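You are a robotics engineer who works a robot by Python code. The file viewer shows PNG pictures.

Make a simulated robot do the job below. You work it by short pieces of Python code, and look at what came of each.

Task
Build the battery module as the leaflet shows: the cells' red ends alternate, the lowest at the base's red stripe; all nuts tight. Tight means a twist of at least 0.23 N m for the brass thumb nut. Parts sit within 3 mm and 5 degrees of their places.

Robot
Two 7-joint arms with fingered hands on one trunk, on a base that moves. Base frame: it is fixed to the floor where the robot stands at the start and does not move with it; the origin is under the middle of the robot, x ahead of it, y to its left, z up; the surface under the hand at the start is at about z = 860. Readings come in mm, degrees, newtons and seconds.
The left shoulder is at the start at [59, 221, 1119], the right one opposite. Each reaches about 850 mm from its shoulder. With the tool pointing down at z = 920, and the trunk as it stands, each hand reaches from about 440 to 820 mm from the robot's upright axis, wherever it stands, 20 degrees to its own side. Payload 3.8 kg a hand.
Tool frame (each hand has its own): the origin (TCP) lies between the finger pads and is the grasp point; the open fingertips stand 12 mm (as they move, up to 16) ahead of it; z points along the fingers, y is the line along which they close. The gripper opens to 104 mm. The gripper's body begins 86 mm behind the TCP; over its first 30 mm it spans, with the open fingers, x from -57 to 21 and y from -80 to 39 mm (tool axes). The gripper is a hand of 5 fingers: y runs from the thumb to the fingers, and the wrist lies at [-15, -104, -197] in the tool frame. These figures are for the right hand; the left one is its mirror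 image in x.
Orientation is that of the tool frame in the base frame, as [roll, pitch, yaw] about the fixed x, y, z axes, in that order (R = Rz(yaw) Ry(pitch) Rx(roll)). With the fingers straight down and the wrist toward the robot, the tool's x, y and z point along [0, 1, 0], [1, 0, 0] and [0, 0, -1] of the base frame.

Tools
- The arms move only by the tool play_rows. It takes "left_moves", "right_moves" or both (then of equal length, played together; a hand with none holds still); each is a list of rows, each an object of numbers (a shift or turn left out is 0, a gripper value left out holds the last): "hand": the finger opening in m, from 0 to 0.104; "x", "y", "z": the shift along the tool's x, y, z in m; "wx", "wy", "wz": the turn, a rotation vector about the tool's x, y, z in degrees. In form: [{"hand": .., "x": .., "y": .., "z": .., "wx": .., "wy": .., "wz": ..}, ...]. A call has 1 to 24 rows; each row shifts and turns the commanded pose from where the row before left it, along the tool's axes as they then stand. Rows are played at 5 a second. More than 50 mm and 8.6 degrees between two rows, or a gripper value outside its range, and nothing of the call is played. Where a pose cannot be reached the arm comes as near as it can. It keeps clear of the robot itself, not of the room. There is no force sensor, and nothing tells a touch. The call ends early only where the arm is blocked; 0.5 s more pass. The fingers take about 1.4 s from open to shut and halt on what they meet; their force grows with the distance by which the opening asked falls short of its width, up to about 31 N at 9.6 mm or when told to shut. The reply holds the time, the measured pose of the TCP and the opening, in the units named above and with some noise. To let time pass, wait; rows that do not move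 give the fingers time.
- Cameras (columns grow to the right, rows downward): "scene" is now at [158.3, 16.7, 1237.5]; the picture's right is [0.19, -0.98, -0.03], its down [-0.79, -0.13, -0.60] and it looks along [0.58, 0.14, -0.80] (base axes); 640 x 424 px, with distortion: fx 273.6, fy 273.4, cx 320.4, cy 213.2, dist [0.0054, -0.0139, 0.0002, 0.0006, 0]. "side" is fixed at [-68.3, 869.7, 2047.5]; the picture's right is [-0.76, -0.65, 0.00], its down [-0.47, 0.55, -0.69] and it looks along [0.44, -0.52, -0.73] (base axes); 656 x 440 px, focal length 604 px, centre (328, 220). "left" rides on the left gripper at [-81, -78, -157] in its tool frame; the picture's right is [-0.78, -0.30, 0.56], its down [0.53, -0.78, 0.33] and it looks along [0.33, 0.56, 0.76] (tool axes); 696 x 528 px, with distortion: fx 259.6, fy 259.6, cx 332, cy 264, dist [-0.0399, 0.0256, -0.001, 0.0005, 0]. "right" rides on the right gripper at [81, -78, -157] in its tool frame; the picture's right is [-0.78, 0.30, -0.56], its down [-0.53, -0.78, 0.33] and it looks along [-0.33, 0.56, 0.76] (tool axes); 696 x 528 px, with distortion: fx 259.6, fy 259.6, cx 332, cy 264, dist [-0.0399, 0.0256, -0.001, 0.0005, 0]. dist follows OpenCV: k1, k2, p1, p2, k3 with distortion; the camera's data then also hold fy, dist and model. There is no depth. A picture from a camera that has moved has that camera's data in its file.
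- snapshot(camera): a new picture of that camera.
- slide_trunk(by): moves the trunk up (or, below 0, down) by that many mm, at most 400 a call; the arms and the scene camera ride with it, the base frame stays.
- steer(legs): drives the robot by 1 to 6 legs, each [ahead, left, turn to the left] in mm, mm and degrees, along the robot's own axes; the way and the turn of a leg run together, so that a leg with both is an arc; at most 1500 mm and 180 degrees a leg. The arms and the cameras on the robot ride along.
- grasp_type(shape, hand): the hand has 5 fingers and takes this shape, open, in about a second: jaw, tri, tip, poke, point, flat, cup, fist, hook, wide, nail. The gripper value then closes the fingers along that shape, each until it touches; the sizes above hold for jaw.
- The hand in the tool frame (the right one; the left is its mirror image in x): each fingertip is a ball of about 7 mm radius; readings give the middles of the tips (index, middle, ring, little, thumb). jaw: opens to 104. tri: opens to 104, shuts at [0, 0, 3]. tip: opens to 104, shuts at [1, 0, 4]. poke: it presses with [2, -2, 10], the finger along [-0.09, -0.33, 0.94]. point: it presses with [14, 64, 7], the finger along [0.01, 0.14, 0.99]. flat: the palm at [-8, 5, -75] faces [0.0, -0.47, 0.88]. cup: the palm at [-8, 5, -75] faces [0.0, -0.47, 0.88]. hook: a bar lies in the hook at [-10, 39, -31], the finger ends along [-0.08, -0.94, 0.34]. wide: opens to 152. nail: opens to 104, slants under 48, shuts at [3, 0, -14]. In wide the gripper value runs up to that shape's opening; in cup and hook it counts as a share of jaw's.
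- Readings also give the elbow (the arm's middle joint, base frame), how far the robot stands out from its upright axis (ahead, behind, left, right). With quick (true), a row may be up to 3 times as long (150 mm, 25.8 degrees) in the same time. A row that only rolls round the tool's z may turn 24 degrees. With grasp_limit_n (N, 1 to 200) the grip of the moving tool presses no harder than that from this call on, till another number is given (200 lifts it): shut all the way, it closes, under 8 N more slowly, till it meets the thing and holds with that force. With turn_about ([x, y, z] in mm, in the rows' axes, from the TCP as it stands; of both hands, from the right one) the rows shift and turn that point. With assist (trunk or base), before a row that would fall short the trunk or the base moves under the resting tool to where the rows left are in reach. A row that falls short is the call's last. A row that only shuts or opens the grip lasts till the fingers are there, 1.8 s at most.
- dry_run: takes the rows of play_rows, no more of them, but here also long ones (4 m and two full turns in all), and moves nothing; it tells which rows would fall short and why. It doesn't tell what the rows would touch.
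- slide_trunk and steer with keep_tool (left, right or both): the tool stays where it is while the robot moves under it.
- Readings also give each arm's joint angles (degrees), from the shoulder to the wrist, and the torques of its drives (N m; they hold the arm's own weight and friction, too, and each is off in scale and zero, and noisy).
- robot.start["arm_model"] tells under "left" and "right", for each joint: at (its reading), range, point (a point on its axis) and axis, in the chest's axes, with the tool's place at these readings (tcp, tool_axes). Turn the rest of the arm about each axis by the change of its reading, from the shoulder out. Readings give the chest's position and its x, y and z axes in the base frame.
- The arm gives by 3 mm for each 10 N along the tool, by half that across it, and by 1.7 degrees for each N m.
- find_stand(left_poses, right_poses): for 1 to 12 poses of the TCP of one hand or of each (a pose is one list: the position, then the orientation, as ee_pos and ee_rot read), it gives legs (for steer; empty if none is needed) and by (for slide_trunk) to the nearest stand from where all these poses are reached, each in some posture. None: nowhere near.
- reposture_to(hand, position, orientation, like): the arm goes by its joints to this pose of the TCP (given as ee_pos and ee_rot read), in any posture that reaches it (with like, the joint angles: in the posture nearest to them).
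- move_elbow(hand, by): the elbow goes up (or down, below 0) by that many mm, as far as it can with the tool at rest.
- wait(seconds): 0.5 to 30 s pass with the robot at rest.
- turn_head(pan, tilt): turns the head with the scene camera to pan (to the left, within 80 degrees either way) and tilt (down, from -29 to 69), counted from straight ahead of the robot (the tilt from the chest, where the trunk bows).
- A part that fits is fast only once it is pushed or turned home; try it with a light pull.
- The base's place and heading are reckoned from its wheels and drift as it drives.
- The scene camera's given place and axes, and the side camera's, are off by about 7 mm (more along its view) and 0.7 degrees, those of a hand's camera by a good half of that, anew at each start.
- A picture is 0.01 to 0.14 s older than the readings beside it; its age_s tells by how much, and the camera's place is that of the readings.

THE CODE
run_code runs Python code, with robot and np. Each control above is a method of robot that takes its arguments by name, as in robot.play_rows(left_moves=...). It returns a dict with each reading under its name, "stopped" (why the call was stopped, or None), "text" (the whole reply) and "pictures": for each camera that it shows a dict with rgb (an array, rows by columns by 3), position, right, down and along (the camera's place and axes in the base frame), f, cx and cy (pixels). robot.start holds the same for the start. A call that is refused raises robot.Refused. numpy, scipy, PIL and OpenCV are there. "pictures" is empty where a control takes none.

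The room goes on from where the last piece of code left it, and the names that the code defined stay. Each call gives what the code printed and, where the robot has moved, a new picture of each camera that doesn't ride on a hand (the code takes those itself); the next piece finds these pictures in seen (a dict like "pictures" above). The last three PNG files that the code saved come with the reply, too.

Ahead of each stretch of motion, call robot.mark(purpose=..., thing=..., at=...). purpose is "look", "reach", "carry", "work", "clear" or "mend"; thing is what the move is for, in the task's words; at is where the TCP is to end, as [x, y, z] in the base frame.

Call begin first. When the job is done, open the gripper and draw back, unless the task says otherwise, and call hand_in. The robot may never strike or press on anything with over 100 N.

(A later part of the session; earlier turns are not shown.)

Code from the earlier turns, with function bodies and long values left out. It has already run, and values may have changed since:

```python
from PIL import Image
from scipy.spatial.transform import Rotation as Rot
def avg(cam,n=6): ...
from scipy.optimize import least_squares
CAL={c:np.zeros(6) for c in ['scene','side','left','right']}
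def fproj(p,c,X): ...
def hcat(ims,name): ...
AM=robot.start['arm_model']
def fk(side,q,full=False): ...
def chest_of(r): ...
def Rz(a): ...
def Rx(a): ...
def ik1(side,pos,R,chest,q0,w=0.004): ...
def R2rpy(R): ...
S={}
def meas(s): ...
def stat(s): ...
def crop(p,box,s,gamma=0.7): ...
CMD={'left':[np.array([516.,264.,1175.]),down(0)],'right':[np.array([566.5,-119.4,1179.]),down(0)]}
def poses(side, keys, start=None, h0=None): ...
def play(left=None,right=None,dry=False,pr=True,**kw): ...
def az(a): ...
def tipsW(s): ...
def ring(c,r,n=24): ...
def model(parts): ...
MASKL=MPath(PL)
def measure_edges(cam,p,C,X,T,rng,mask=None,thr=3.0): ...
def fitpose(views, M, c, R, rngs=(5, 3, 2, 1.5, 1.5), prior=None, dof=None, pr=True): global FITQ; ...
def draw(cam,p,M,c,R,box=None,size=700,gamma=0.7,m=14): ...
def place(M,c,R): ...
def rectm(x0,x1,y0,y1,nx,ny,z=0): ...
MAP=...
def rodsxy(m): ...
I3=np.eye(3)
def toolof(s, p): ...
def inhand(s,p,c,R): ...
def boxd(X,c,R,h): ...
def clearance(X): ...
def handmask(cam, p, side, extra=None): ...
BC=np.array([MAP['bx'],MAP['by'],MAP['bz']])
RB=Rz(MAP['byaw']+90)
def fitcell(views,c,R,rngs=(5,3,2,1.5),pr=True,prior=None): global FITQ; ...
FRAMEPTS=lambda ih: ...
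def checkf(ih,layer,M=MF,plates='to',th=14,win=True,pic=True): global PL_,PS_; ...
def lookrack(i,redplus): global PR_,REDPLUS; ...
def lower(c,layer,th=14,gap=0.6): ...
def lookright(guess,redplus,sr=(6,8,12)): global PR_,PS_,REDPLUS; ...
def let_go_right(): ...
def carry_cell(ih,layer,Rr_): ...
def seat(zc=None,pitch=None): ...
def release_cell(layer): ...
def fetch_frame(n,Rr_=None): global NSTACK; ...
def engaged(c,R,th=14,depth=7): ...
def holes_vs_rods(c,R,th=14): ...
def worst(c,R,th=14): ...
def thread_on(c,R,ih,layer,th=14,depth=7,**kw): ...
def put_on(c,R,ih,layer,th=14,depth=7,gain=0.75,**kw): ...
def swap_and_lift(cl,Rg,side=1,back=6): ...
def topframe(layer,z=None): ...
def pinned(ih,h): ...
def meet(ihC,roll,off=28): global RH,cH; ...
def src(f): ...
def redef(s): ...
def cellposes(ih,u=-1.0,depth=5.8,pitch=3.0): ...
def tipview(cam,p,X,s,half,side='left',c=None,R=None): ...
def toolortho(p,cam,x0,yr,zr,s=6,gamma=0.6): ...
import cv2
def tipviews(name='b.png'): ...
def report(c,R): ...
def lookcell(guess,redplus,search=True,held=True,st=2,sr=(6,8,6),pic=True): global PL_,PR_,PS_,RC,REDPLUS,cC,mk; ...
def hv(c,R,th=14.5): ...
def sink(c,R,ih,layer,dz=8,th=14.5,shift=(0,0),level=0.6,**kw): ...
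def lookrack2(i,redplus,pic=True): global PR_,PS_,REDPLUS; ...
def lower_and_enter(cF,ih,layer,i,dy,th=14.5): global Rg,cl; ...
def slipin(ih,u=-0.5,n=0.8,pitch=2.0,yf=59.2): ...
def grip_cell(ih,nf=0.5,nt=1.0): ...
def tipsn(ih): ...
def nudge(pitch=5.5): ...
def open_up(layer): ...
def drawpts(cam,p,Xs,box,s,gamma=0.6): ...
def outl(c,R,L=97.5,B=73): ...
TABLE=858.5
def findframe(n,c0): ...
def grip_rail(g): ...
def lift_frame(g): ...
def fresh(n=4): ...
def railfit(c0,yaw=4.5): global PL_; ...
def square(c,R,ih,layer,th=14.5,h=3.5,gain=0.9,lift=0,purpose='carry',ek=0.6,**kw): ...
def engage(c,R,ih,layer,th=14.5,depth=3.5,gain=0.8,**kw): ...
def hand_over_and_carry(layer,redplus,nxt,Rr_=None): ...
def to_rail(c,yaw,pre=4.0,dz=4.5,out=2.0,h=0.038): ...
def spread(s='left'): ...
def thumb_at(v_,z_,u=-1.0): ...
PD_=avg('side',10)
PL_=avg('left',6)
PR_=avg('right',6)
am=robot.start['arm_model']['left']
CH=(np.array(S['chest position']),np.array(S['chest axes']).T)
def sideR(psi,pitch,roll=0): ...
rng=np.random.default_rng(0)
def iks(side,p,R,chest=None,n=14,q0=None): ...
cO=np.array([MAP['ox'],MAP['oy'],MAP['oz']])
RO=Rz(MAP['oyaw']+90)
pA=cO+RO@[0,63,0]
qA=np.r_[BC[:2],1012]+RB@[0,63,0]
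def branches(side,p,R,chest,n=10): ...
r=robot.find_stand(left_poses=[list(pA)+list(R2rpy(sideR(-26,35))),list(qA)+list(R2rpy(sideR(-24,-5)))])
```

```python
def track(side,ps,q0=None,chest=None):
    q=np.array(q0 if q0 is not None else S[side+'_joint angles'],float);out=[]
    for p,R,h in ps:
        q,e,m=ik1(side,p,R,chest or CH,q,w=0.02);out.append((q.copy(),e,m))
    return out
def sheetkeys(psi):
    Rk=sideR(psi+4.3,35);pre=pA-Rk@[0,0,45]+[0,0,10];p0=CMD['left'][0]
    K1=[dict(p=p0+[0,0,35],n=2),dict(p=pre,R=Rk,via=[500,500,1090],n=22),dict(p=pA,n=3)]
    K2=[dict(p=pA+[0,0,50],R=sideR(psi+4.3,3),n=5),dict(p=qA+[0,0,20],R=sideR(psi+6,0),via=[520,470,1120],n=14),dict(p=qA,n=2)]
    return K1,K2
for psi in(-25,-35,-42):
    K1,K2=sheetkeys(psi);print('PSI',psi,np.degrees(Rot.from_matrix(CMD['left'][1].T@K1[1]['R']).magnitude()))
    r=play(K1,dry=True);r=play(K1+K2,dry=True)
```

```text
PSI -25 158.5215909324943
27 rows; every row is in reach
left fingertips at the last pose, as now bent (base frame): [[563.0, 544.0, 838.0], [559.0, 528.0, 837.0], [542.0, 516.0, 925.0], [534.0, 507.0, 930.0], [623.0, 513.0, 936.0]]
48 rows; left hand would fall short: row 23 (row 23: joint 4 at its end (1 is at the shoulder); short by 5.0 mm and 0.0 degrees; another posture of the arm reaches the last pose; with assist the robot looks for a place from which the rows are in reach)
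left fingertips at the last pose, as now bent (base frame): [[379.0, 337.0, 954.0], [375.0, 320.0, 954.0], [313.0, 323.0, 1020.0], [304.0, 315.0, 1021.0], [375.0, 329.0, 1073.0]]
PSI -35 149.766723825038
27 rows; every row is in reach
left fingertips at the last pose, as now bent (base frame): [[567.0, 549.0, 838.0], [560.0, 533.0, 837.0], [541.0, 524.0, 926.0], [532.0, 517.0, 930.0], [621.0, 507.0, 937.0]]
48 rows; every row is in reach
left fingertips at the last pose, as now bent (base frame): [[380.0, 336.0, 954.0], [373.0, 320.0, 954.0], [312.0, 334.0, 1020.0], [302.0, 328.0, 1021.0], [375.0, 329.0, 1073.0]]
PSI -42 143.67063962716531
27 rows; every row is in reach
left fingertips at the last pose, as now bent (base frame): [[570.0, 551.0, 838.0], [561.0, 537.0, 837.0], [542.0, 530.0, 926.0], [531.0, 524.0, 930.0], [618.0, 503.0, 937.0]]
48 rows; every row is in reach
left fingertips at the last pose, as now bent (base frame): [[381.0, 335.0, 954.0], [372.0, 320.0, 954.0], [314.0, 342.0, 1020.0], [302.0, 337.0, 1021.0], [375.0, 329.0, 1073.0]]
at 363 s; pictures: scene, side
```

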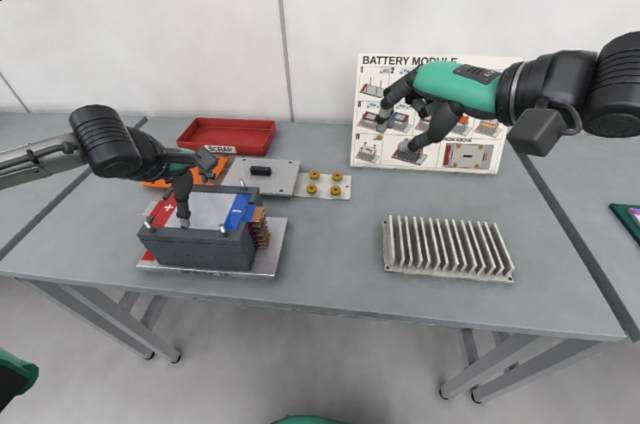

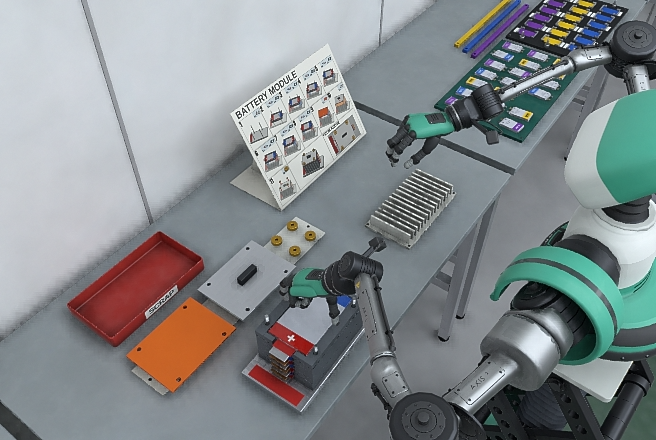

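```python
def handballs(h,side='left'):
    a=h*500+7;k=(a-7)/52;sx=1 if side=='left' else -1;B=[]
    def ch(P,r):
        P=np.array(P,float)
        for i in range(len(P)-1):
            for t in np.linspace(0,1,4): B.append(np.r_[P[i]+(P[i+1]-P[i])*t,r[i]+(r[i+1]-r[i])*t])
    for x in(-9,9): ch([[x,a,3.7],[x,a+13-17*k,-10],[x,33+13*k,-30],[x,25,-75]],[7.5,8,9.5,15])
    ch([[26,-7,-58],[26,22,-36],[26,25,-78]],[8,10,14]);ch([[38,-8,-64],[43,15,-45],[44,20,-82]],[8,10,14])
    ch([[0,-a,3],[0,-a-12+14*k,-22],[0,-35-15*k,-60],[0,-50,-100]],[8,9,16,25])
    ch([[15,0,-100],[15,-50,-140],[15,-104,-197]],[38,40,48]);B.append([-81,-78,-165,28])
    B=np.array(B);B[:,0]*=sx;return B
BOX=dict(module=(BC+[0,0,50.75],RB,[98,73,50.75]),tabs=(BC+[0,0,50],RB,[122,26,48]),base=(BC-[0,0,10],RB,[148.5,79.3,10]),
         plate=(np.array([MAP['tx'],MAP['ty'],874.]),Rz(94.3),[98,73.5,14.5]),handle=(np.array([MAP['tx'],MAP['ty'],898.]),Rz(94.3),[31,8,12]),
         table=(np.array([835,0,TABLE-20]),Rz(0),[500,2000,20]),sheet=(cO-[0,0,1.3],RO,[96.4,73.6,1.3]),pad=(cO-[0,0,14],RO,[125,50,11]))
def bodyclear(side,keys,boxes=None,pts=None):
    ps=poses(side,keys) if isinstance(keys[0],dict) else keys;o={}
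    for i,(p,R,h) in enumerate(ps):
        B=handballs(h,side) if pts is None else np.c_[pts,np.zeros(len(pts))];X=p+B[:,:3]@R.T
        d={k:(boxd(X,b[0],b[1],np.array(b[2]))-B[:,3]).min() for k,b in BOX.items() if boxes is None or k in boxes}
        d['rods']=min((boxd(X,q+[0,0,65.6],I3,np.array([4,4,65.6]))-B[:,3]).min() for q in rodsxy(MAP))
        for k in d:
            if k not in o or d[k]<o[k][0]: o[k]=(round(float(d[k]),1),i)
    print(side,o)
PSI=-35;Rk=sideR(PSI+4.3,35);hd=az(PSI+4.3)
gS=cO+RO@[16,73.6-13.3,0];gS[2]=884.5;pre=gS-34*hd+[0,0,5]
p0=CMD['left'][0]
K1=[dict(p=p0+[0,0,35],h=0.07,n=2),dict(p=pre+[-8,10,40],R=Rk,via=[455,540,1110],h=0.018,n=20),dict(p=pre,n=3)]
bodyclear('left',K1);bodyclear('left',poses('left',[dict(p=gS,n=5)],start=[pre,Rk],h0=0.018))
T=track('left',poses('left',K1));print([(t[0].round().astype(int).tolist(),round(t[1],1)) for t in T[::4]+T[-1:]])
r=play(K1,dry=True)
```

```text
left {'module': (33.2, 0), 'tabs': (42.4, 0), 'base': (47.6, 24), 'plate': (143.7, 24), 'handle': (195.1, 0), 'table': (7.4, 24), 'sheet': (8.3, 24), 'pad': (26.1, 24), 'rods': (34.8, 3)}
left {'module': (81.1, 4), 'tabs': (83.3, 4), 'base': (39.6, 3), 'plate': (123.8, 4), 'handle': (195.1, 4), 'table': (2.4, 4), 'sheet': (2.6, 4), 'pad': (2.7, 4), 'rods': (106.1, 4)}
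[([49, 86, -50, 129, 52, -68, 53], np.float64(0.0)), ([51, 91, -47, 121, 64, -70, 62], np.float64(0.0)), ([52, 91, -47, 107, 73, -72, 76], np.float64(0.0)), ([52, 85, -47, 91, 79, -75, 91], np.float64(0.0)), ([53, 77, -47, 74, 83, -77, 108], np.float64(0.0)), ([54, 65, -47, 54, 85, -75, 123], np.float64(0.0)), ([55, 57, -48, 41, 85, -70, 124], np.float64(0.0)), ([55, 57, -48, 41, 85, -70, 124], np.float64(0.0))]
25 rows; every row is in reach
left fingertips at the last pose, as now bent (base frame): [[539.0, 582.0, 843.0], [532.0, 567.0, 842.0], [513.0, 558.0, 930.0], [504.0, 550.0, 934.0], [593.0, 541.0, 941.0]]
at 365 s; pictures: scene, side
```

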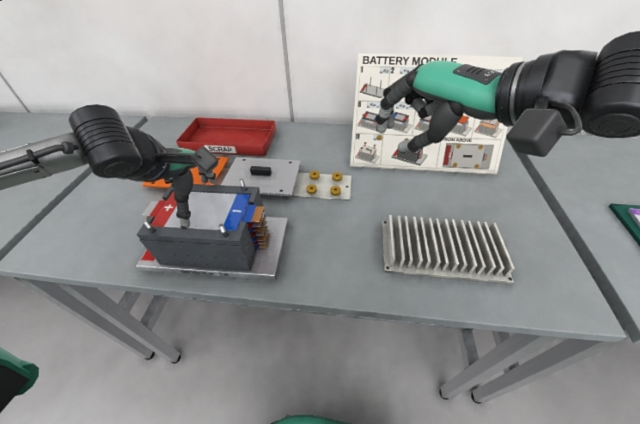

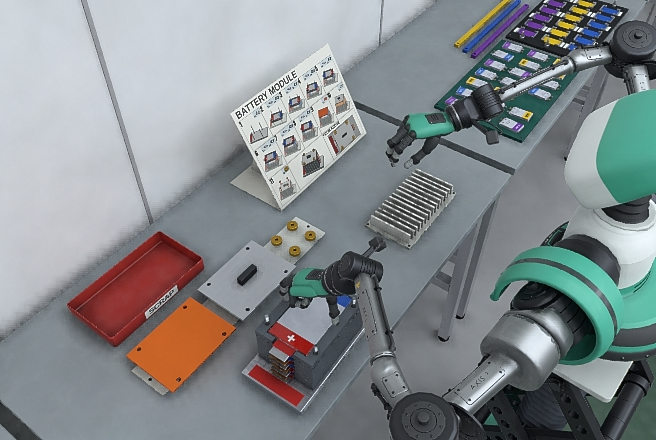

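```python
THING='orange sheet'
pre=gS-34*hd+[0,0,9]
K1=[dict(p=p0+[0,0,35],h=0.07,n=2),dict(p=pre+[-8,10,36],R=Rk,via=[455,540,1110],h=0.018,n=19),dict(p=pre,n=3)]
robot.mark(purpose='reach',thing='orange sheet',at=gS.round().tolist())
play(K1);stat('left')
PL_=avg('left',5);PS_=avg('scene',4)
Image.fromarray(PL_['rgb']).resize((1392,1056),Image.BICUBIC).save('a.png')
```

```text
left t 370.6 n 24 at [562.1, 558.2, 893.9] err [0.1 1.1 0.4] [0.03, -0.14, -0.3] w 18.6 q [55.5, 58.0, -49.9, 42.7, 87.0, -70.0, 124.7]
left [562.1, 558.2, 893.9] [-124.9, 0.1, -121.0] w 18.6 q [55.5, 58.0, -49.9, 42.7, 87.0, -70.0, 124.7] tq [13.51, 8.43, 3.93, 3.41, -0.12, 0.03, -0.1] tips [[-8.5, 16.5, 4.0], [8.9, 16.0, 4.1], [25.1, -7.2, -55.2], [36.6, -8.6, -62.5], [-0.2, -15.8, 2.4]]
at 371 s; pictures: scene, side, a.png
```

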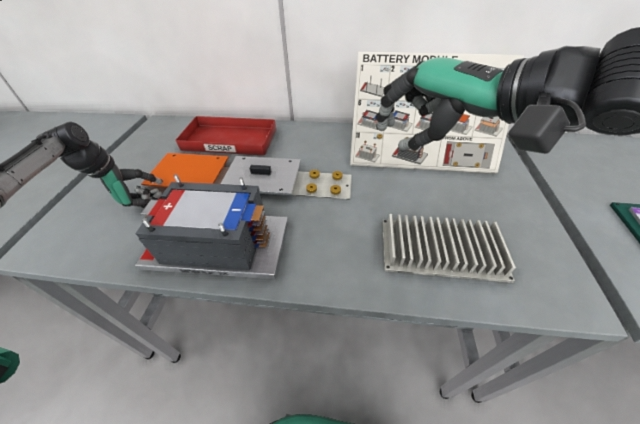

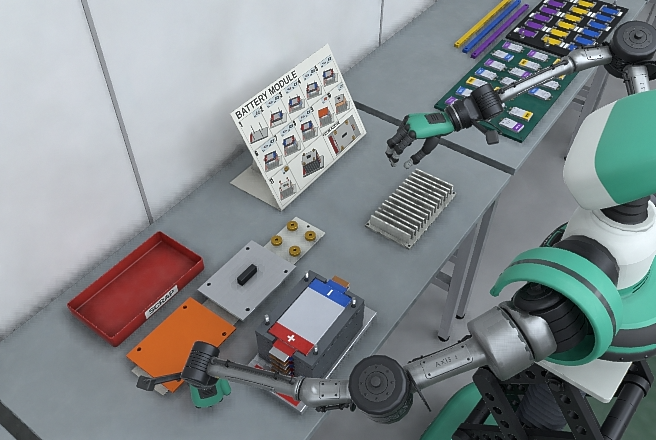

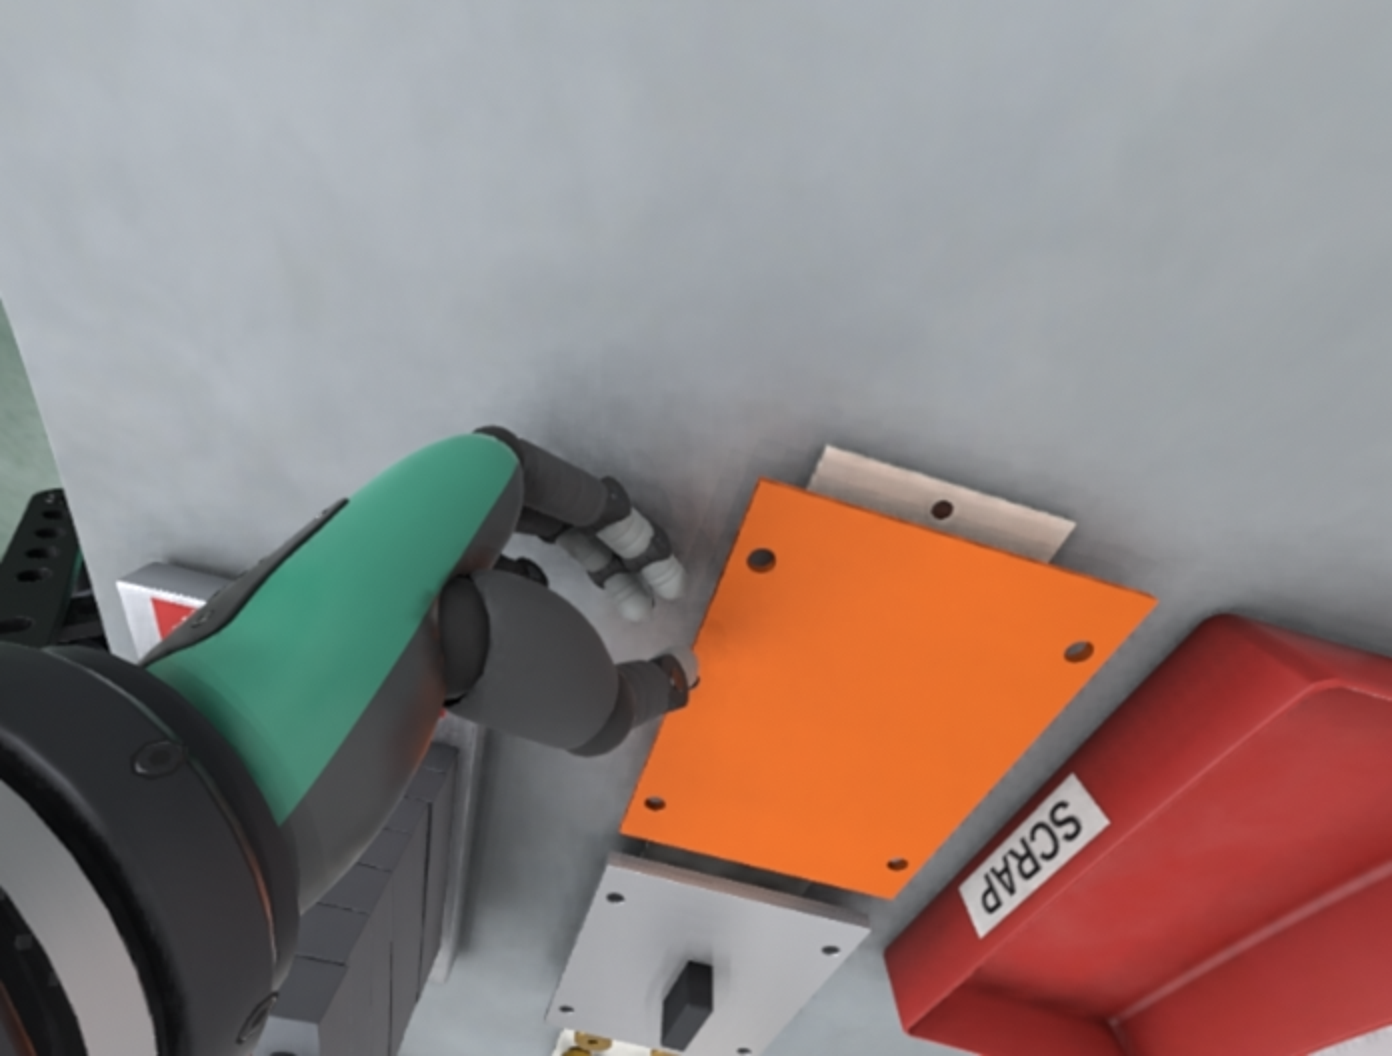

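```python
def MOf(L=96.4,B=73.6,r=4.8): return model([rectm(-L,L,-B,B,30,24)]+[ring([sx*70,sy*62,0],r,16) for sx in(1,-1) for sy in(1,-1)])
MO=MOf()
mL=handmask('left',PL_,'left',MASKL)
c,R=fitpose([('left',PL_,mL,1)],MO,cO,RO,rngs=(5,3,2,1.5,1))
# size refinement
ok,uv,nr=measure_edges('left',PL_,CAL['left'],*place(MO,c,R),1.5,mL)
def f(x):
    M=MOf(*x[6:9]);R2=Rot.from_rotvec(np.radians(x[3:6])).as_matrix()@R
    return ((fproj(PL_,CAL['left'],c+x[:3]+M[0][ok]@R2.T)-uv[ok])*nr[ok]).sum(1)
s=least_squares(f,np.r_[np.zeros(6),96.4,73.6,4.8],loss='cauchy',f_scale=0.3);print(s.x.round(2).tolist(),np.median(np.abs(s.fun)))
hcat([draw('left',PL_,MO,c,R,size=750),crop(PL_,(365,228,415,298),11,0.8)],'a.png')
hcat([crop(PS_,(85,140,185,220),8,0.7),crop(PL_,(295,395,455,450),5,0.6)],'b.png')
print(tipsW('left')[[0,1,4]],toolof('left',PL_)[0])
```

```text
fit [(145, 0.25)] c [655.15, 527.09, 887.65] rpy [0.73, 1.23, 93.42]
[0.36, -1.3, -0.7, 0.55, -0.39, 0.39, 97.83, 73.39, 4.63] 0.16720485390395412
[[561.2 568.7 878.1]
 [552.6 553.6 878.4]
 [571.6 552.7 905.5]] [562.4 557.6 894. ]
at 371 s; pictures: a.png, b.png
```

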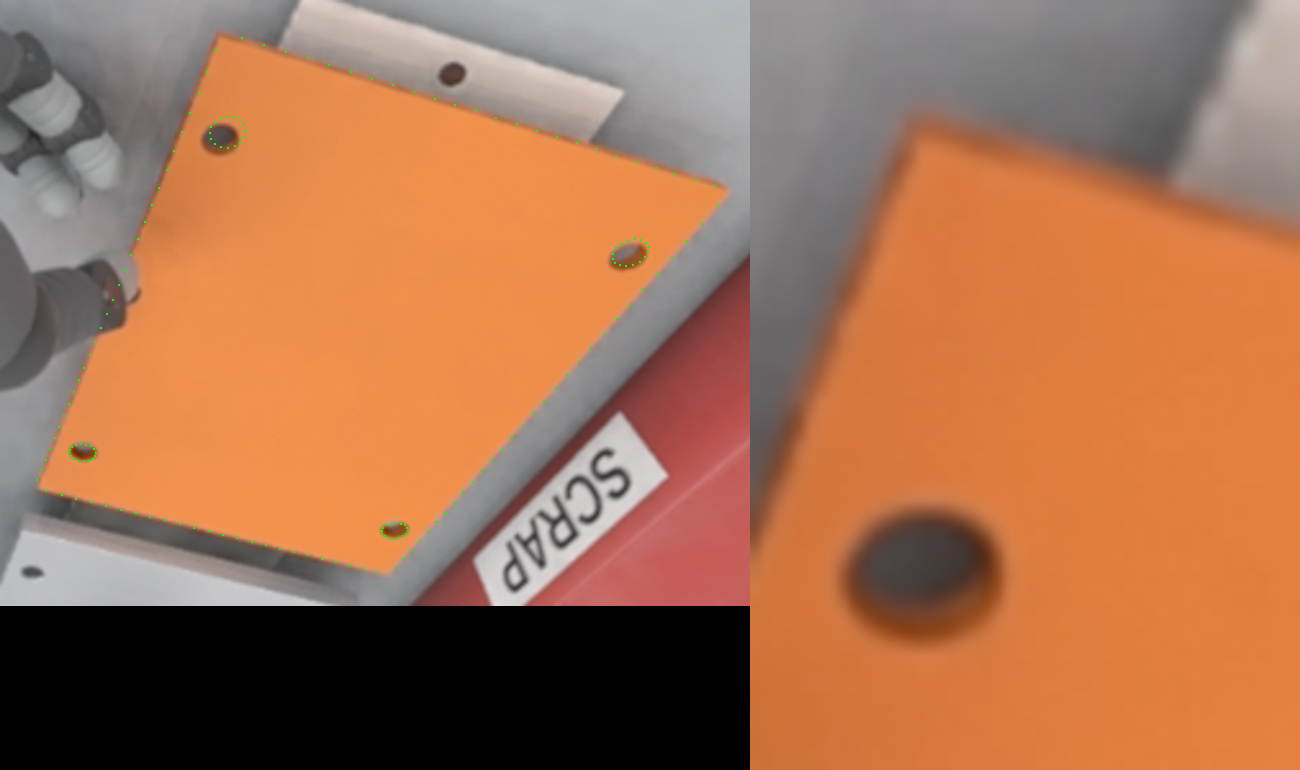

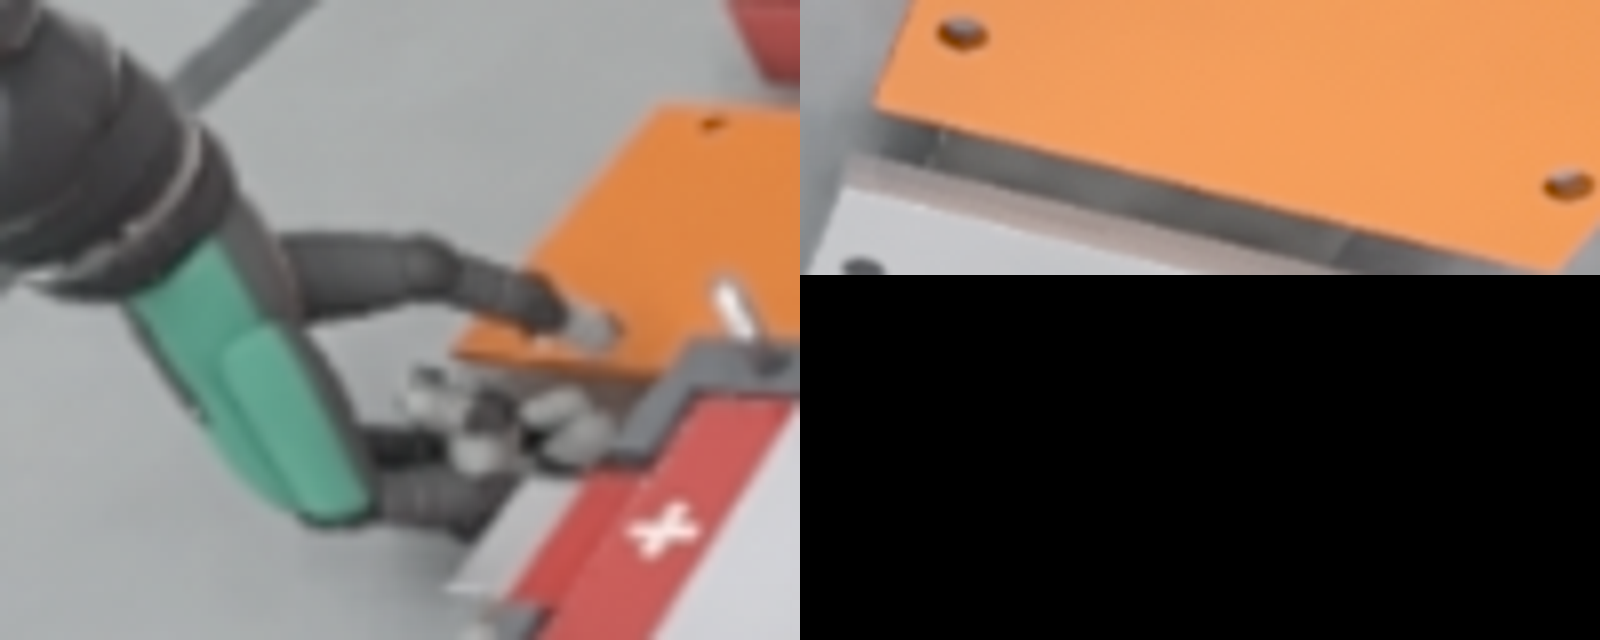

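```python
def platemodel(o,c,R,L,B,r,t,nl=30,nb=24,nh=16,sil=True,act=None):
    # points and outward (away from the material) normals of the silhouette as seen from o; top face at z=0
    ol=(o-c)@R;X=[];N=[]
    for s in(1,-1):
        for x in np.linspace(-L+3,L-3,nl): X.append([x,s*B,0]);N.append([0,s,0])
        for y in np.linspace(-B+3,B-3,nb): X.append([s*L,y,0]);N.append([s,0,0])
    for sx in(1,-1):
        for sy in(1,-1):
            for a in np.arange(nh)*2*np.pi/nh: X.append([sx*70+r*np.cos(a),sy*62+r*np.sin(a),0]);N.append([-np.cos(a),-np.sin(a),0])
    X=np.array(X,float);N=np.array(N,float);face=((ol-X)*N).sum(1)/np.linalg.norm((ol-X)[:,:2],axis=1)
    low=(face>0) if act is None else act
    if sil: X[low,2]=-t
    good=np.ones(len(X),bool);good[2*(nl+nb):]=np.abs(face[2*(nl+nb):])>0.45
    return X,N,low,good
def orangeness(p):
    if 'or' not in p:
        a=cv2.GaussianBlur(p['rgb'].astype(np.float32),(0,0),0.4);p['or']=((a[...,0]-a[...,2])/(a[...,0]+a[...,2]+20)).astype(np.float32)
    return p['or']
def meas_or(cam,p,C,X,N,Z,rng,mask):
    uv=fproj(p,C,X);t=fproj(p,C,X+0.3*np.cross(Z,N))-uv;t/=np.linalg.norm(t,axis=1,keepdims=True)+1e-9;nr=np.c_[-t[:,1],t[:,0]]
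    nr*=np.sign(((fproj(p,C,X+0.3*N)-uv)*nr).sum(1))[:,None]
    h,w=p['rgb'].shape[:2];ok=(uv[:,0]>rng+2)&(uv[:,0]<w-rng-3)&(uv[:,1]>rng+2)&(uv[:,1]<h-rng-3)&((X-p['position'])@p['along']>20)
    if mask is not None: ok&=~mask.contains_points(uv)
    ks=np.arange(-rng-1,rng+1.01,0.25);Q=np.clip(uv[:,None]+ks[None,:,None]*nr[:,None],-99,999).astype(np.float32)
    pr=cv2.remap(orangeness(p),Q[...,0],Q[...,1],cv2.INTER_CUBIC);g=pr[:,:-4]-pr[:,4:];kk=ks[2:-2]
    pk=np.zeros_like(g,bool);pk[:,1:-1]=(g[:,1:-1]>=g[:,:-2])&(g[:,1:-1]>g[:,2:])
    sc=np.where(pk&(g>0.06),g*np.exp(-0.5*(kk/(0.9*rng))**2),0);i=np.clip(sc.argmax(1),1,g.shape[1]-2);ar=np.arange(len(i));ok&=sc.max(1)>0
    den=g[ar,i-1]-2*g[ar,i]+g[ar,i+1];off=kk[i]+0.25*np.clip(0.5*(g[ar,i-1]-g[ar,i+1])/np.where(np.abs(den)<1e-6,-1e-6,den),-1,1)
    return ok,uv+off[:,None]*nr,nr
OD=np.array([97.0,73.0,4.8,3.0,0.0])  # L,B,r,t,pixel bias
def fitsheet(views,c,R,rngs=(6,4,2.5,1.5),free=False,prior=None,pr=True):
    global FITQ,OD
    c=np.array(c,float);od=OD.copy()
    for rng in rngs:
        D=[]
        for cam,p,mask,wt in views:
            X,N,low,good=platemodel(p['position'],c,R,*od[:4]);C=p.get('C',CAL[cam]);ok,uv,nr=meas_or(cam,p,C,c+X@R.T,N@R.T,R[:,2],rng,mask);ok&=good;D.append((p,C,X,low,ok,uv,nr,wt))
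        def g(x,each=False):
            R2=Rot.from_rotvec(np.radians(x[3:6])).as_matrix()@R;o2=od+x[6:] if free else od;r=[]
            for p,C,X,low,ok,uv,nr,wt in D:
                if free: X=platemodel(p['position'],c,R,*o2[:4],act=low)[0]
                r.append((1 if each else wt)*(((fproj(p,C,c+x[:3]+X[ok]@R2.T)-uv[ok])*nr[ok]).sum(1)+o2[4]))
            return r if each else np.concatenate(r+[1e-3*x]+([prior(c+x[:3],R2)] if prior else []))
        x=least_squares(g,np.zeros(11 if free else 6),loss='cauchy',f_scale=max(0.3,rng/4)).x
        FITQ=[(len(r),float(np.median(np.abs(r)).round(2))) for r in g(x,True)]
        c=c+x[:3];R=Rot.from_rotvec(np.radians(x[3:6])).as_matrix()@R
        if free: od=od+x[6:]
    if pr: print('sheet',FITQ,c.round(2).tolist(),R2rpy(R).round(2).tolist(),od.round(2).tolist() if free else '')
    return (c,R,od) if free else (c,R)
def drawsheet(cam,p,c,R,**kw): X,N,_,good=platemodel(p['position'],c,R,*OD[:4]);return draw(cam,p,(X[good],N[good]),c,R,**kw)
c,R=fitsheet([('left',PL_,mL,1)],cO,RO)
c,R,od=fitsheet([('left',PL_,mL,1)],c,R,rngs=(2.5,1.5,1.5),free=True)
c2,R2,od2=fitsheet([('left',PL_,mL,1)],c,R,rngs=(2.5,1.5,1.5),free=True,prior=lambda c,R:20*np.degrees(R[:2,2]))
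OD=od2;drawsheet('left',PL_,c2,R2,size=900).save('a.png')
```

```text
sheet [(135, 0.24)] [654.29, 526.65, 888.95] [0.82, 0.72, 93.97] 
sheet [(142, 0.16)] [655.24, 524.63, 887.09] [0.3, 0.32, 94.16] [98.34, 72.73, 4.55, 2.82, 0.6]
sheet [(140, 0.15)] [655.43, 524.14, 886.94] [0.04, 0.38, 94.17] [98.84, 72.99, 4.43, 3.63, 0.1]
at 371 s; pictures: a.png
```

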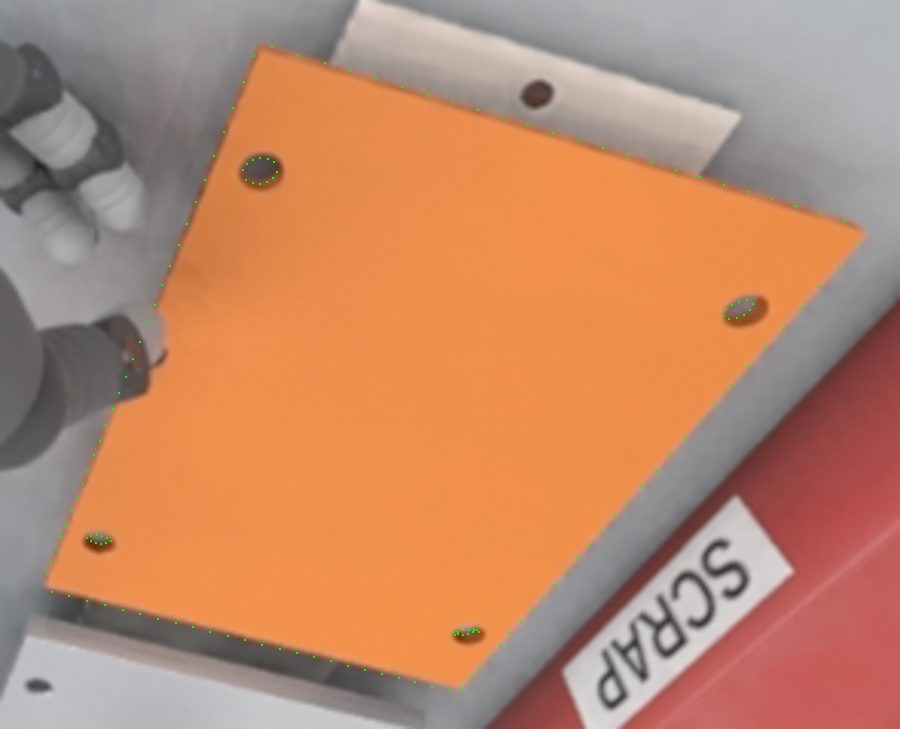

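```python
OD=np.array([98.2,72.8,4.55,3.0,0.4]);cO2=np.array([655.0,524.8,887.0]);RO=Rz(94.2)
gS=cO2+RO@[16,73-12.5,0];gS[2]=889.2
p,R=CMD['left'];print(gS,p)
pm=gS-24*hd
play([dict(p=pm,n=2),dict(p=gS,n=4)]);stat('left');print(tipsW('left')[[0,1,4]])
PL_=avg('left',4);PS_=avg('scene',3);mL=handmask('left',PL_,'left',MASKL)
c,R=fitsheet([('left',PL_,mL,1)],cO2,RO);ihO=inhand('left',PL_,c,R);print('tips in sheet',((np.array(S['left_fingertips'])[[0,1,4]]-ihO[0])@ihO[1]).ravel())
hcat([drawsheet('left',PL_,c,R,size=800,m=40),crop(PS_,(100,140,200,220),7,0.7)],'a.png')
```

```text
[593.5 536.3 889.2] [562.  557.1 893.5]
left t 372.2 n 6 at [592.3, 536.0, 891.7] err [-1.2 -0.3  2.5] [0.03, -0.14, -0.2] w 18.7 q [61.1, 50.3, -51.1, 33.6, 83.3, -70.1, 123.5]
left [592.3, 536.0, 891.7] [-124.9, 0.1, -120.9] w 18.7 q [61.1, 50.3, -51.1, 33.6, 83.3, -70.1, 123.5] tq [14.54, 7.44, 3.5, 4.54, -0.01, 0.16, -0.03] tips [[-8.5, 16.5, 4.0], [8.9, 16.0, 4.1], [25.1, -7.2, -55.2], [36.6, -8.6, -62.5], [-0.2, -15.8, 2.4]]
[[591.4 546.5 875.9]
 [582.8 531.4 876.2]
 [601.8 530.5 903.3]]
sheet [(132, 0.23)] [659.44, 524.06, 889.04] [0.6, 0.37, 94.88] 
tips in sheet [ 29.6  64.  -13.8  15.2  73.9 -13.7  12.6  55.2  13.6]
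at 372 s; pictures: scene, side, a.png
```

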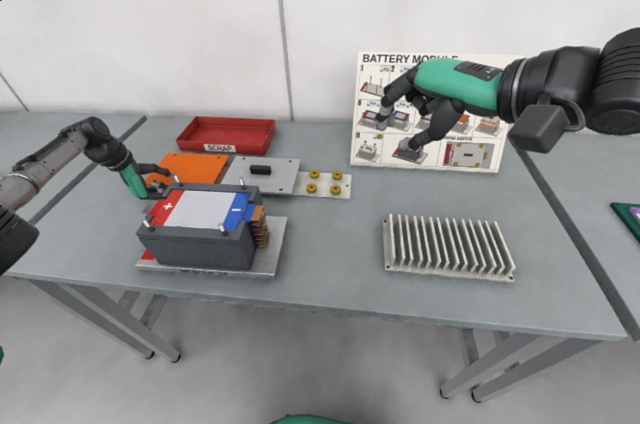

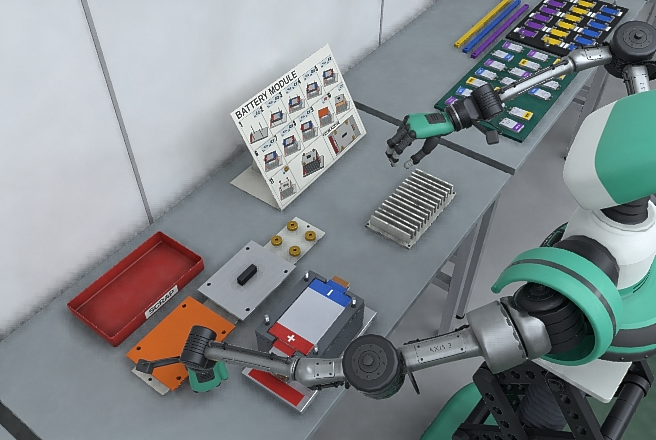

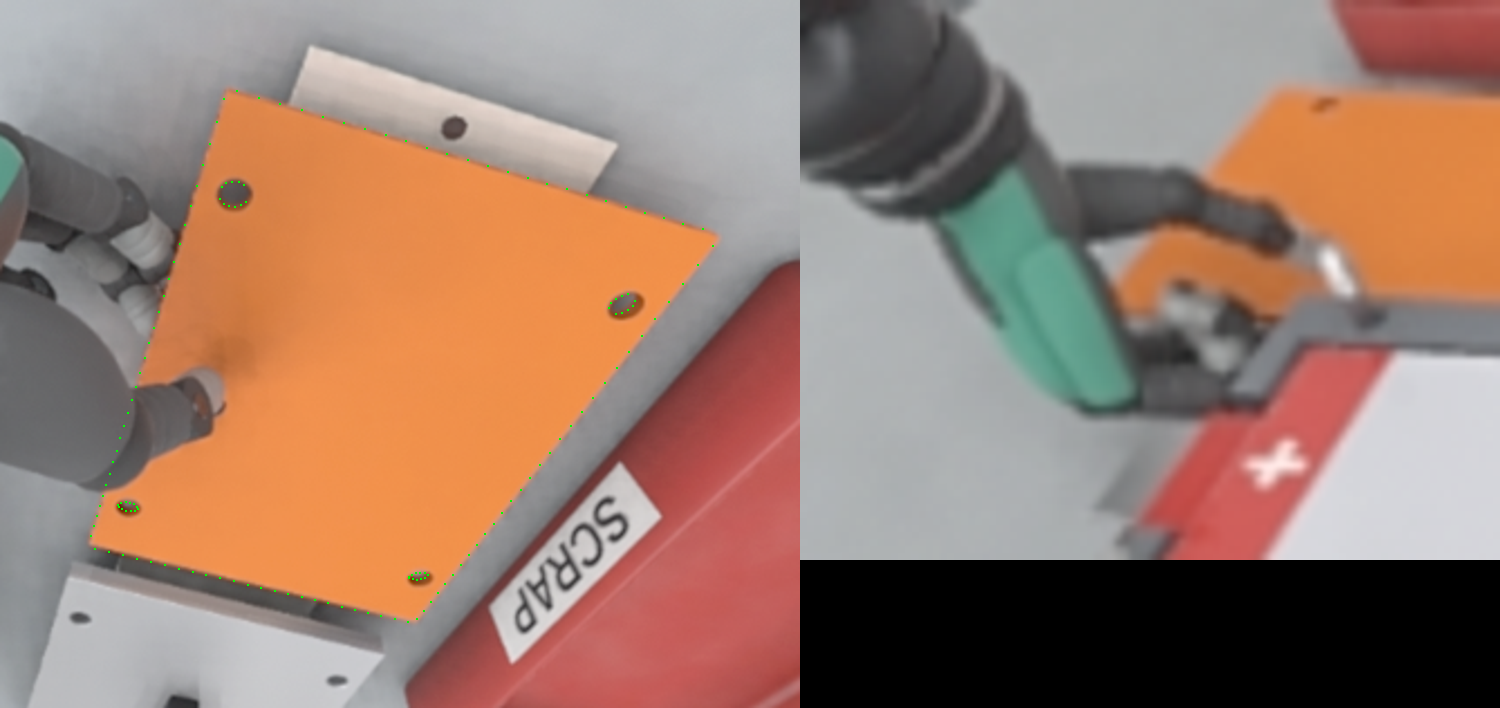

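```python
PS_=avg('scene',5);ms=handmask('scene',PS_,'left')
cv2.fillPoly(ms.m,[np.array([[130,182],[270,182],[270,280],[130,280]],np.int32)],1);cv2.fillPoly(ms.m,[np.array([[100,140],[170,165],[185,185],[130,200]],np.int32)],1)
c3,R3=fitsheet([('scene',PS_,ms,1)],cO2,RO,prior=lambda c,R:np.r_[20*np.degrees(R[:2,2]),5*(c[2]-885.5)])
MT=model([rectm(-98,98,-73.4,73.4,30,24)]+[ring([sx*70,sy*62,0],4.8,16) for sx in(1,-1) for sy in(1,-1)])
cT0=np.array([MAP['tx'],MAP['ty'],MAP['tz']]);RT0=Rz(MAP['tyaw']+90)
ct,Rt=fitpose([('left',PL_,mL,1)],MT,cT0,RT0,rngs=(4,3,2,1.5),dof=[1,1,0,0,0,1]);print(cT0)
c4,R4=fitsheet([('left',PL_,mL,1)],cO2,RO,prior=lambda c,R:np.r_[20*np.degrees(R[:2,2]),5*(c[2]-886.5)])
hcat([drawsheet('scene',PS_,c3,R3,size=700),draw('left',PL_,MT,ct,Rt,size=600)],'a.png')
```

```text
sheet [(64, 0.22)] [653.05, 525.62, 885.5] [0.0, 0.0, 94.84] 
fit [(80, 0.22)] c [673.0, 313.15, 888.53] rpy [0.0, 0.0, 94.53]
[668.9 308.6 888.5]
sheet [(132, 0.24)] [659.47, 524.02, 888.94] [0.58, 0.4, 94.88]
at 372 s; pictures: a.png
```

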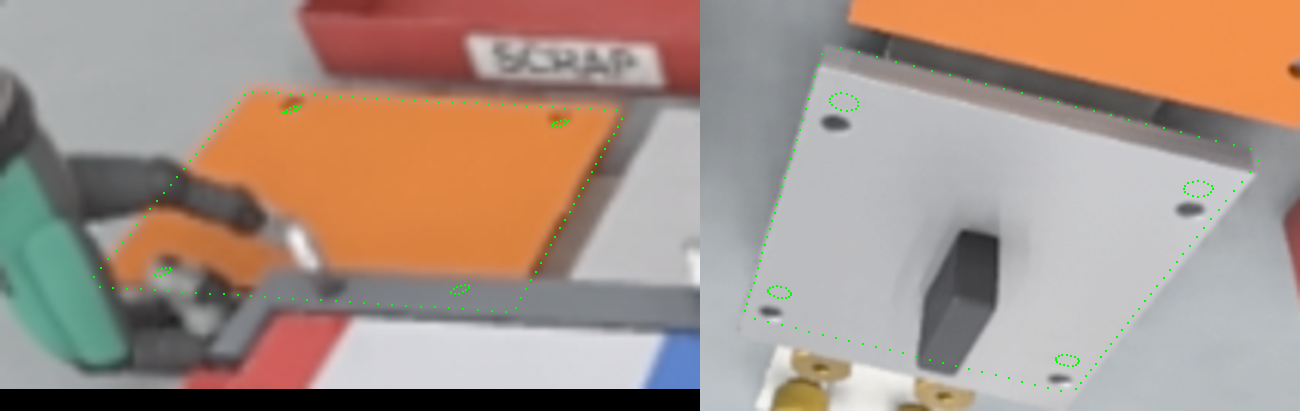

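```python
p,R=CMD['left'];p1=p+[0,0,-1.8];p2=p1+7*az(-15)
play([dict(p=p1,n=2),dict(p=p2,n=2)]);stat('left')
def looksheet(c,R,pic=True):
    global PL_,mL
    PL_=avg('left',4);mL=handmask('left',PL_,'left',MASKL)
    c,R=fitsheet([('left',PL_,mL,1)],c,R,rngs=(9,6,4,2.5,1.5));ih=inhand('left',PL_,c,R);print('tips in sheet',((np.array(S['left_fingertips'])[[0,1,4]]-ih[0])@ih[1]).ravel(),'normal in tool',ih[1][:,2].round(3).tolist())
    if pic: drawsheet('left',PL_,c,R,size=800,m=40).save('a.png')
    return c,R,ih
cS,RS,ihO=looksheet(c4,R4)
```

```text
left t 373.2 n 4 at [598.9, 535.2, 889.2] err [-1.4  0.7  1.8] [0.03, -0.14, -0.3] w 18.6 q [63.0, 47.8, -51.3, 29.4, 82.5, -70.1, 121.9]
left [598.9, 535.2, 889.2] [-124.9, 0.1, -121.0] w 18.6 q [63.0, 47.8, -51.3, 29.4, 82.5, -70.1, 121.9] tq [15.29, 6.22, 2.54, 4.2, -0.08, 0.18, -0.05] tips [[-8.5, 16.5, 4.0], [9.1, 14.9, 3.9], [25.1, -7.2, -55.2], [36.6, -8.6, -62.5], [-0.2, -15.8, 2.4]]
sheet [(129, 0.25)] [662.38, 523.07, 888.93] [0.32, 0.21, 94.79] 
tips in sheet [ 27.7  61.  -15.1  12.9  70.6 -13.9  10.8  52.1  12.3] normal in tool [-0.009, -0.821, -0.57]
at 373 s; pictures: scene, side, a.png
```

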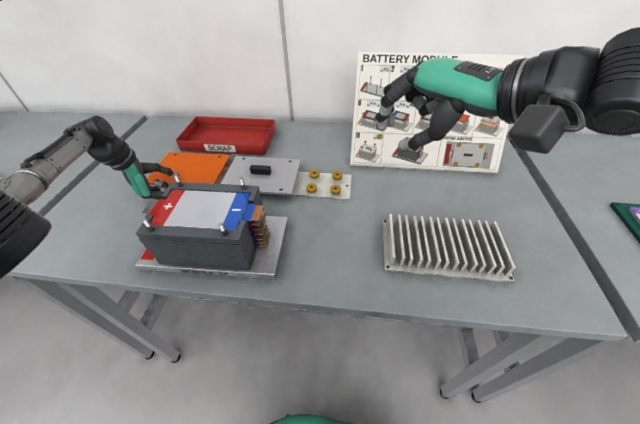

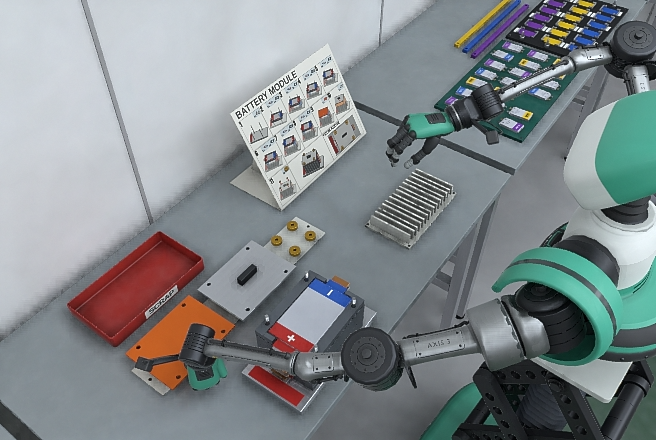

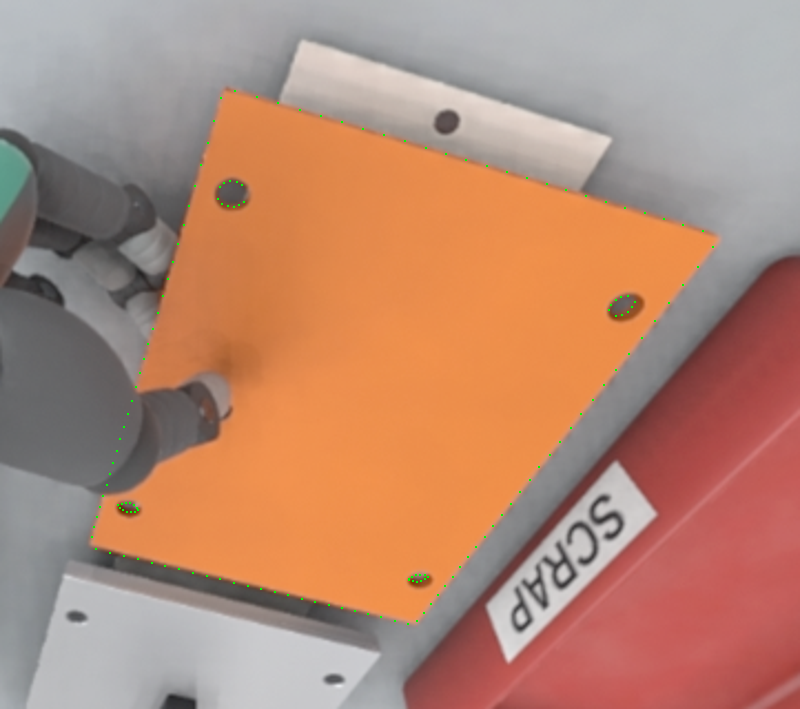

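```python
play([dict(h=0.0,n=1),dict(n=1)],grasp_limit_n=15);stat('left')
cS,RS,ihO=looksheet(cS,RS)
```

```text
left t 374.9 n 2 at [600.1, 535.8, 888.4] err [-0.2  1.3  1. ] [-0.12, -0.39, -0.2] w 6.7 q [62.9, 47.9, -51.2, 29.5, 82.7, -69.9, 121.8]
left [600.1, 535.8, 888.4] [-124.6, 0.1, -120.9] w 6.7 q [62.9, 47.9, -51.2, 29.5, 82.7, -69.9, 121.8] tq [14.3, 7.11, 2.58, 3.87, -0.23, -0.06, -0.07] tips [[-8.3, 10.2, 3.0], [8.3, 8.5, 4.5], [24.6, -6.9, -61.8], [35.9, -8.4, -68.0], [0.7, -7.1, 1.5]]
sheet [(129, 0.27)] [663.11, 523.32, 887.85] [1.6, 0.12, 94.66] 
tips in sheet [ 25.9  58.6 -11.6  11.1  66.5 -11.3  13.5  57.3   3.5] normal in tool [-0.023, -0.834, -0.551]
at 375 s; pictures: scene, side, a.png
```

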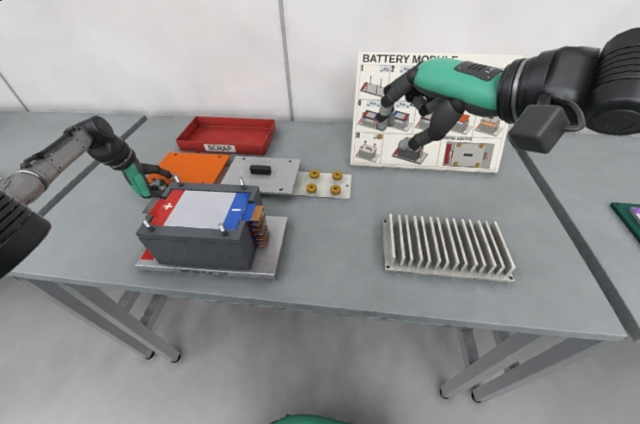

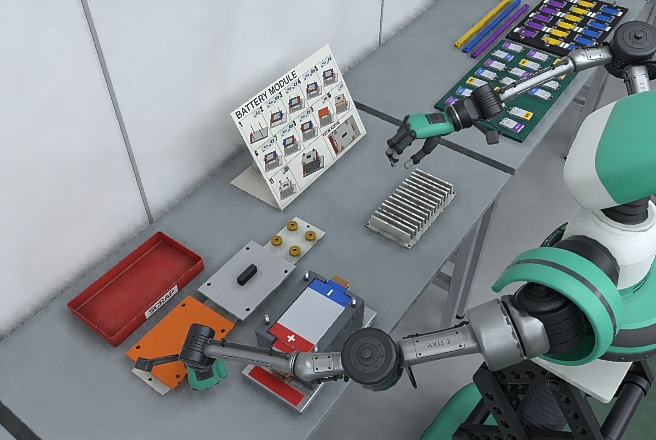

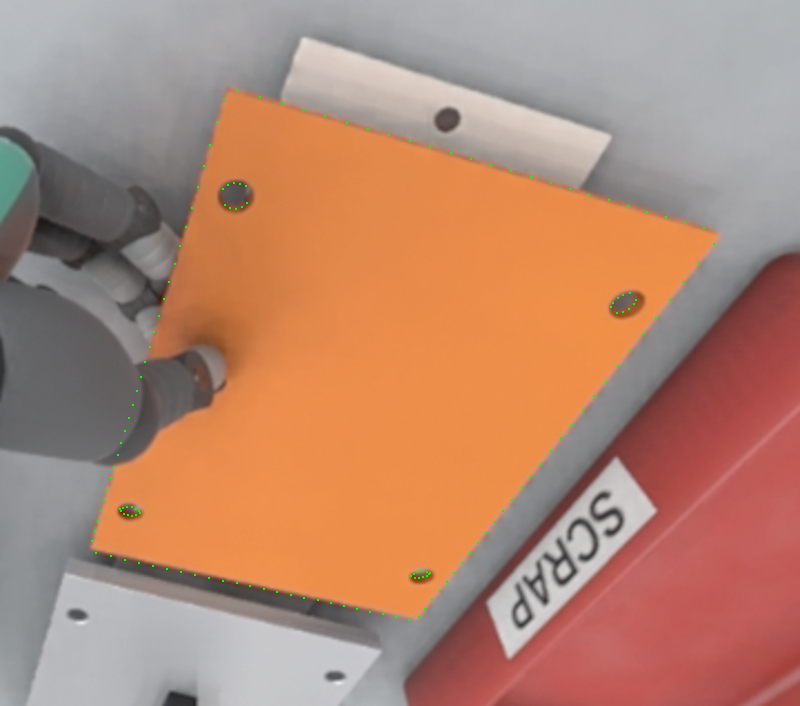

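```python
p0,_=CMD['left'];PP=p0+Rk@[0,0,3]
def at_pitch(ph,rise,back=0):
    R=sideR(PSI+4.3,ph);return dict(p=PP+[0,0,rise]-back*hd-R@[0,0,3],R=R,n=1)
K=[at_pitch(30,5),at_pitch(23,12,1),at_pitch(16,22,3),at_pitch(9,34,6),at_pitch(3,46,9),at_pitch(-2,58,12)]
bodyclear('left',K,['table','module','tabs','base']);r=play(K,dry=True)
robot.mark(purpose='carry',thing='orange sheet',at=[378,345,1015])
play(K,grasp_limit_n=15);stat('left')
tp,tR=meas('left');best=None
PL_=avg('left',3);mL=handmask('left',PL_,'left',MASKL)
def sheetguess(tp,tR,droop,roll=0,uv=(17,60)):
    R=tR@Rx(-droop)@Rz(roll)@sideR(PSI,0).T@Rz(90);return tp+tR@[0,0,3]-R@[uv[0],uv[1],-4],R
for dr in(0,5,10,15):
  for ro in(-4,0,4):
    c,R=fitsheet([('left',PL_,mL,1)],*sheetguess(tp,tR,dr,ro),rngs=(12,9,6,4,2.5,1.5),pr=False);sc=FITQ[0][0]/(0.25+FITQ[0][1])
    if best is None or sc>best[0]: best=(sc,c,R)
cS,RS,ihO=looksheet(*best[1:])
```

```text
left {'module': (79.9, 0), 'tabs': (83.4, 2), 'base': (41.3, 1), 'table': (10.6, 0), 'rods': (104.4, 0)}
6 rows; every row is in reach
left fingertips at the last pose, as now bent (base frame): [[596.0, 546.0, 935.0], [589.0, 532.0, 937.0], [523.0, 551.0, 950.0], [512.0, 545.0, 951.0], [591.0, 540.0, 953.0]]
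left t 376.6 n 6 at [588.2, 541.7, 945.5] err [-1.3  0.8  1.9] [0.31, -0.07, 0.1] w 5.3 q [34.8, 57.6, -23.8, 44.8, 117.2, -57.4, 99.8]
left [588.2, 541.7, 945.5] [-88.1, 0.3, -120.6] w 5.3 q [34.8, 57.6, -23.8, 44.8, 117.2, -57.4, 99.8] tq [13.01, 12.09, 5.06, 5.23, 0.76, 0.13, -0.16] tips [[-8.3, 10.2, 3.0], [8.9, 5.7, 2.3], [24.7, -3.1, -64.8], [37.2, -4.6, -70.9], [-2.0, -7.6, 2.3]]
sheet [(58, 0.12)] [582.45, 535.22, 980.41] [15.49, -6.6, 99.78] 
tips in sheet [  3.  -27.3 -40.8  -9.  -14.3 -38.4   1.  -17.5 -24.8] normal in tool [-0.097, -0.946, 0.309]
at 377 s; pictures: scene, side, a.png
```

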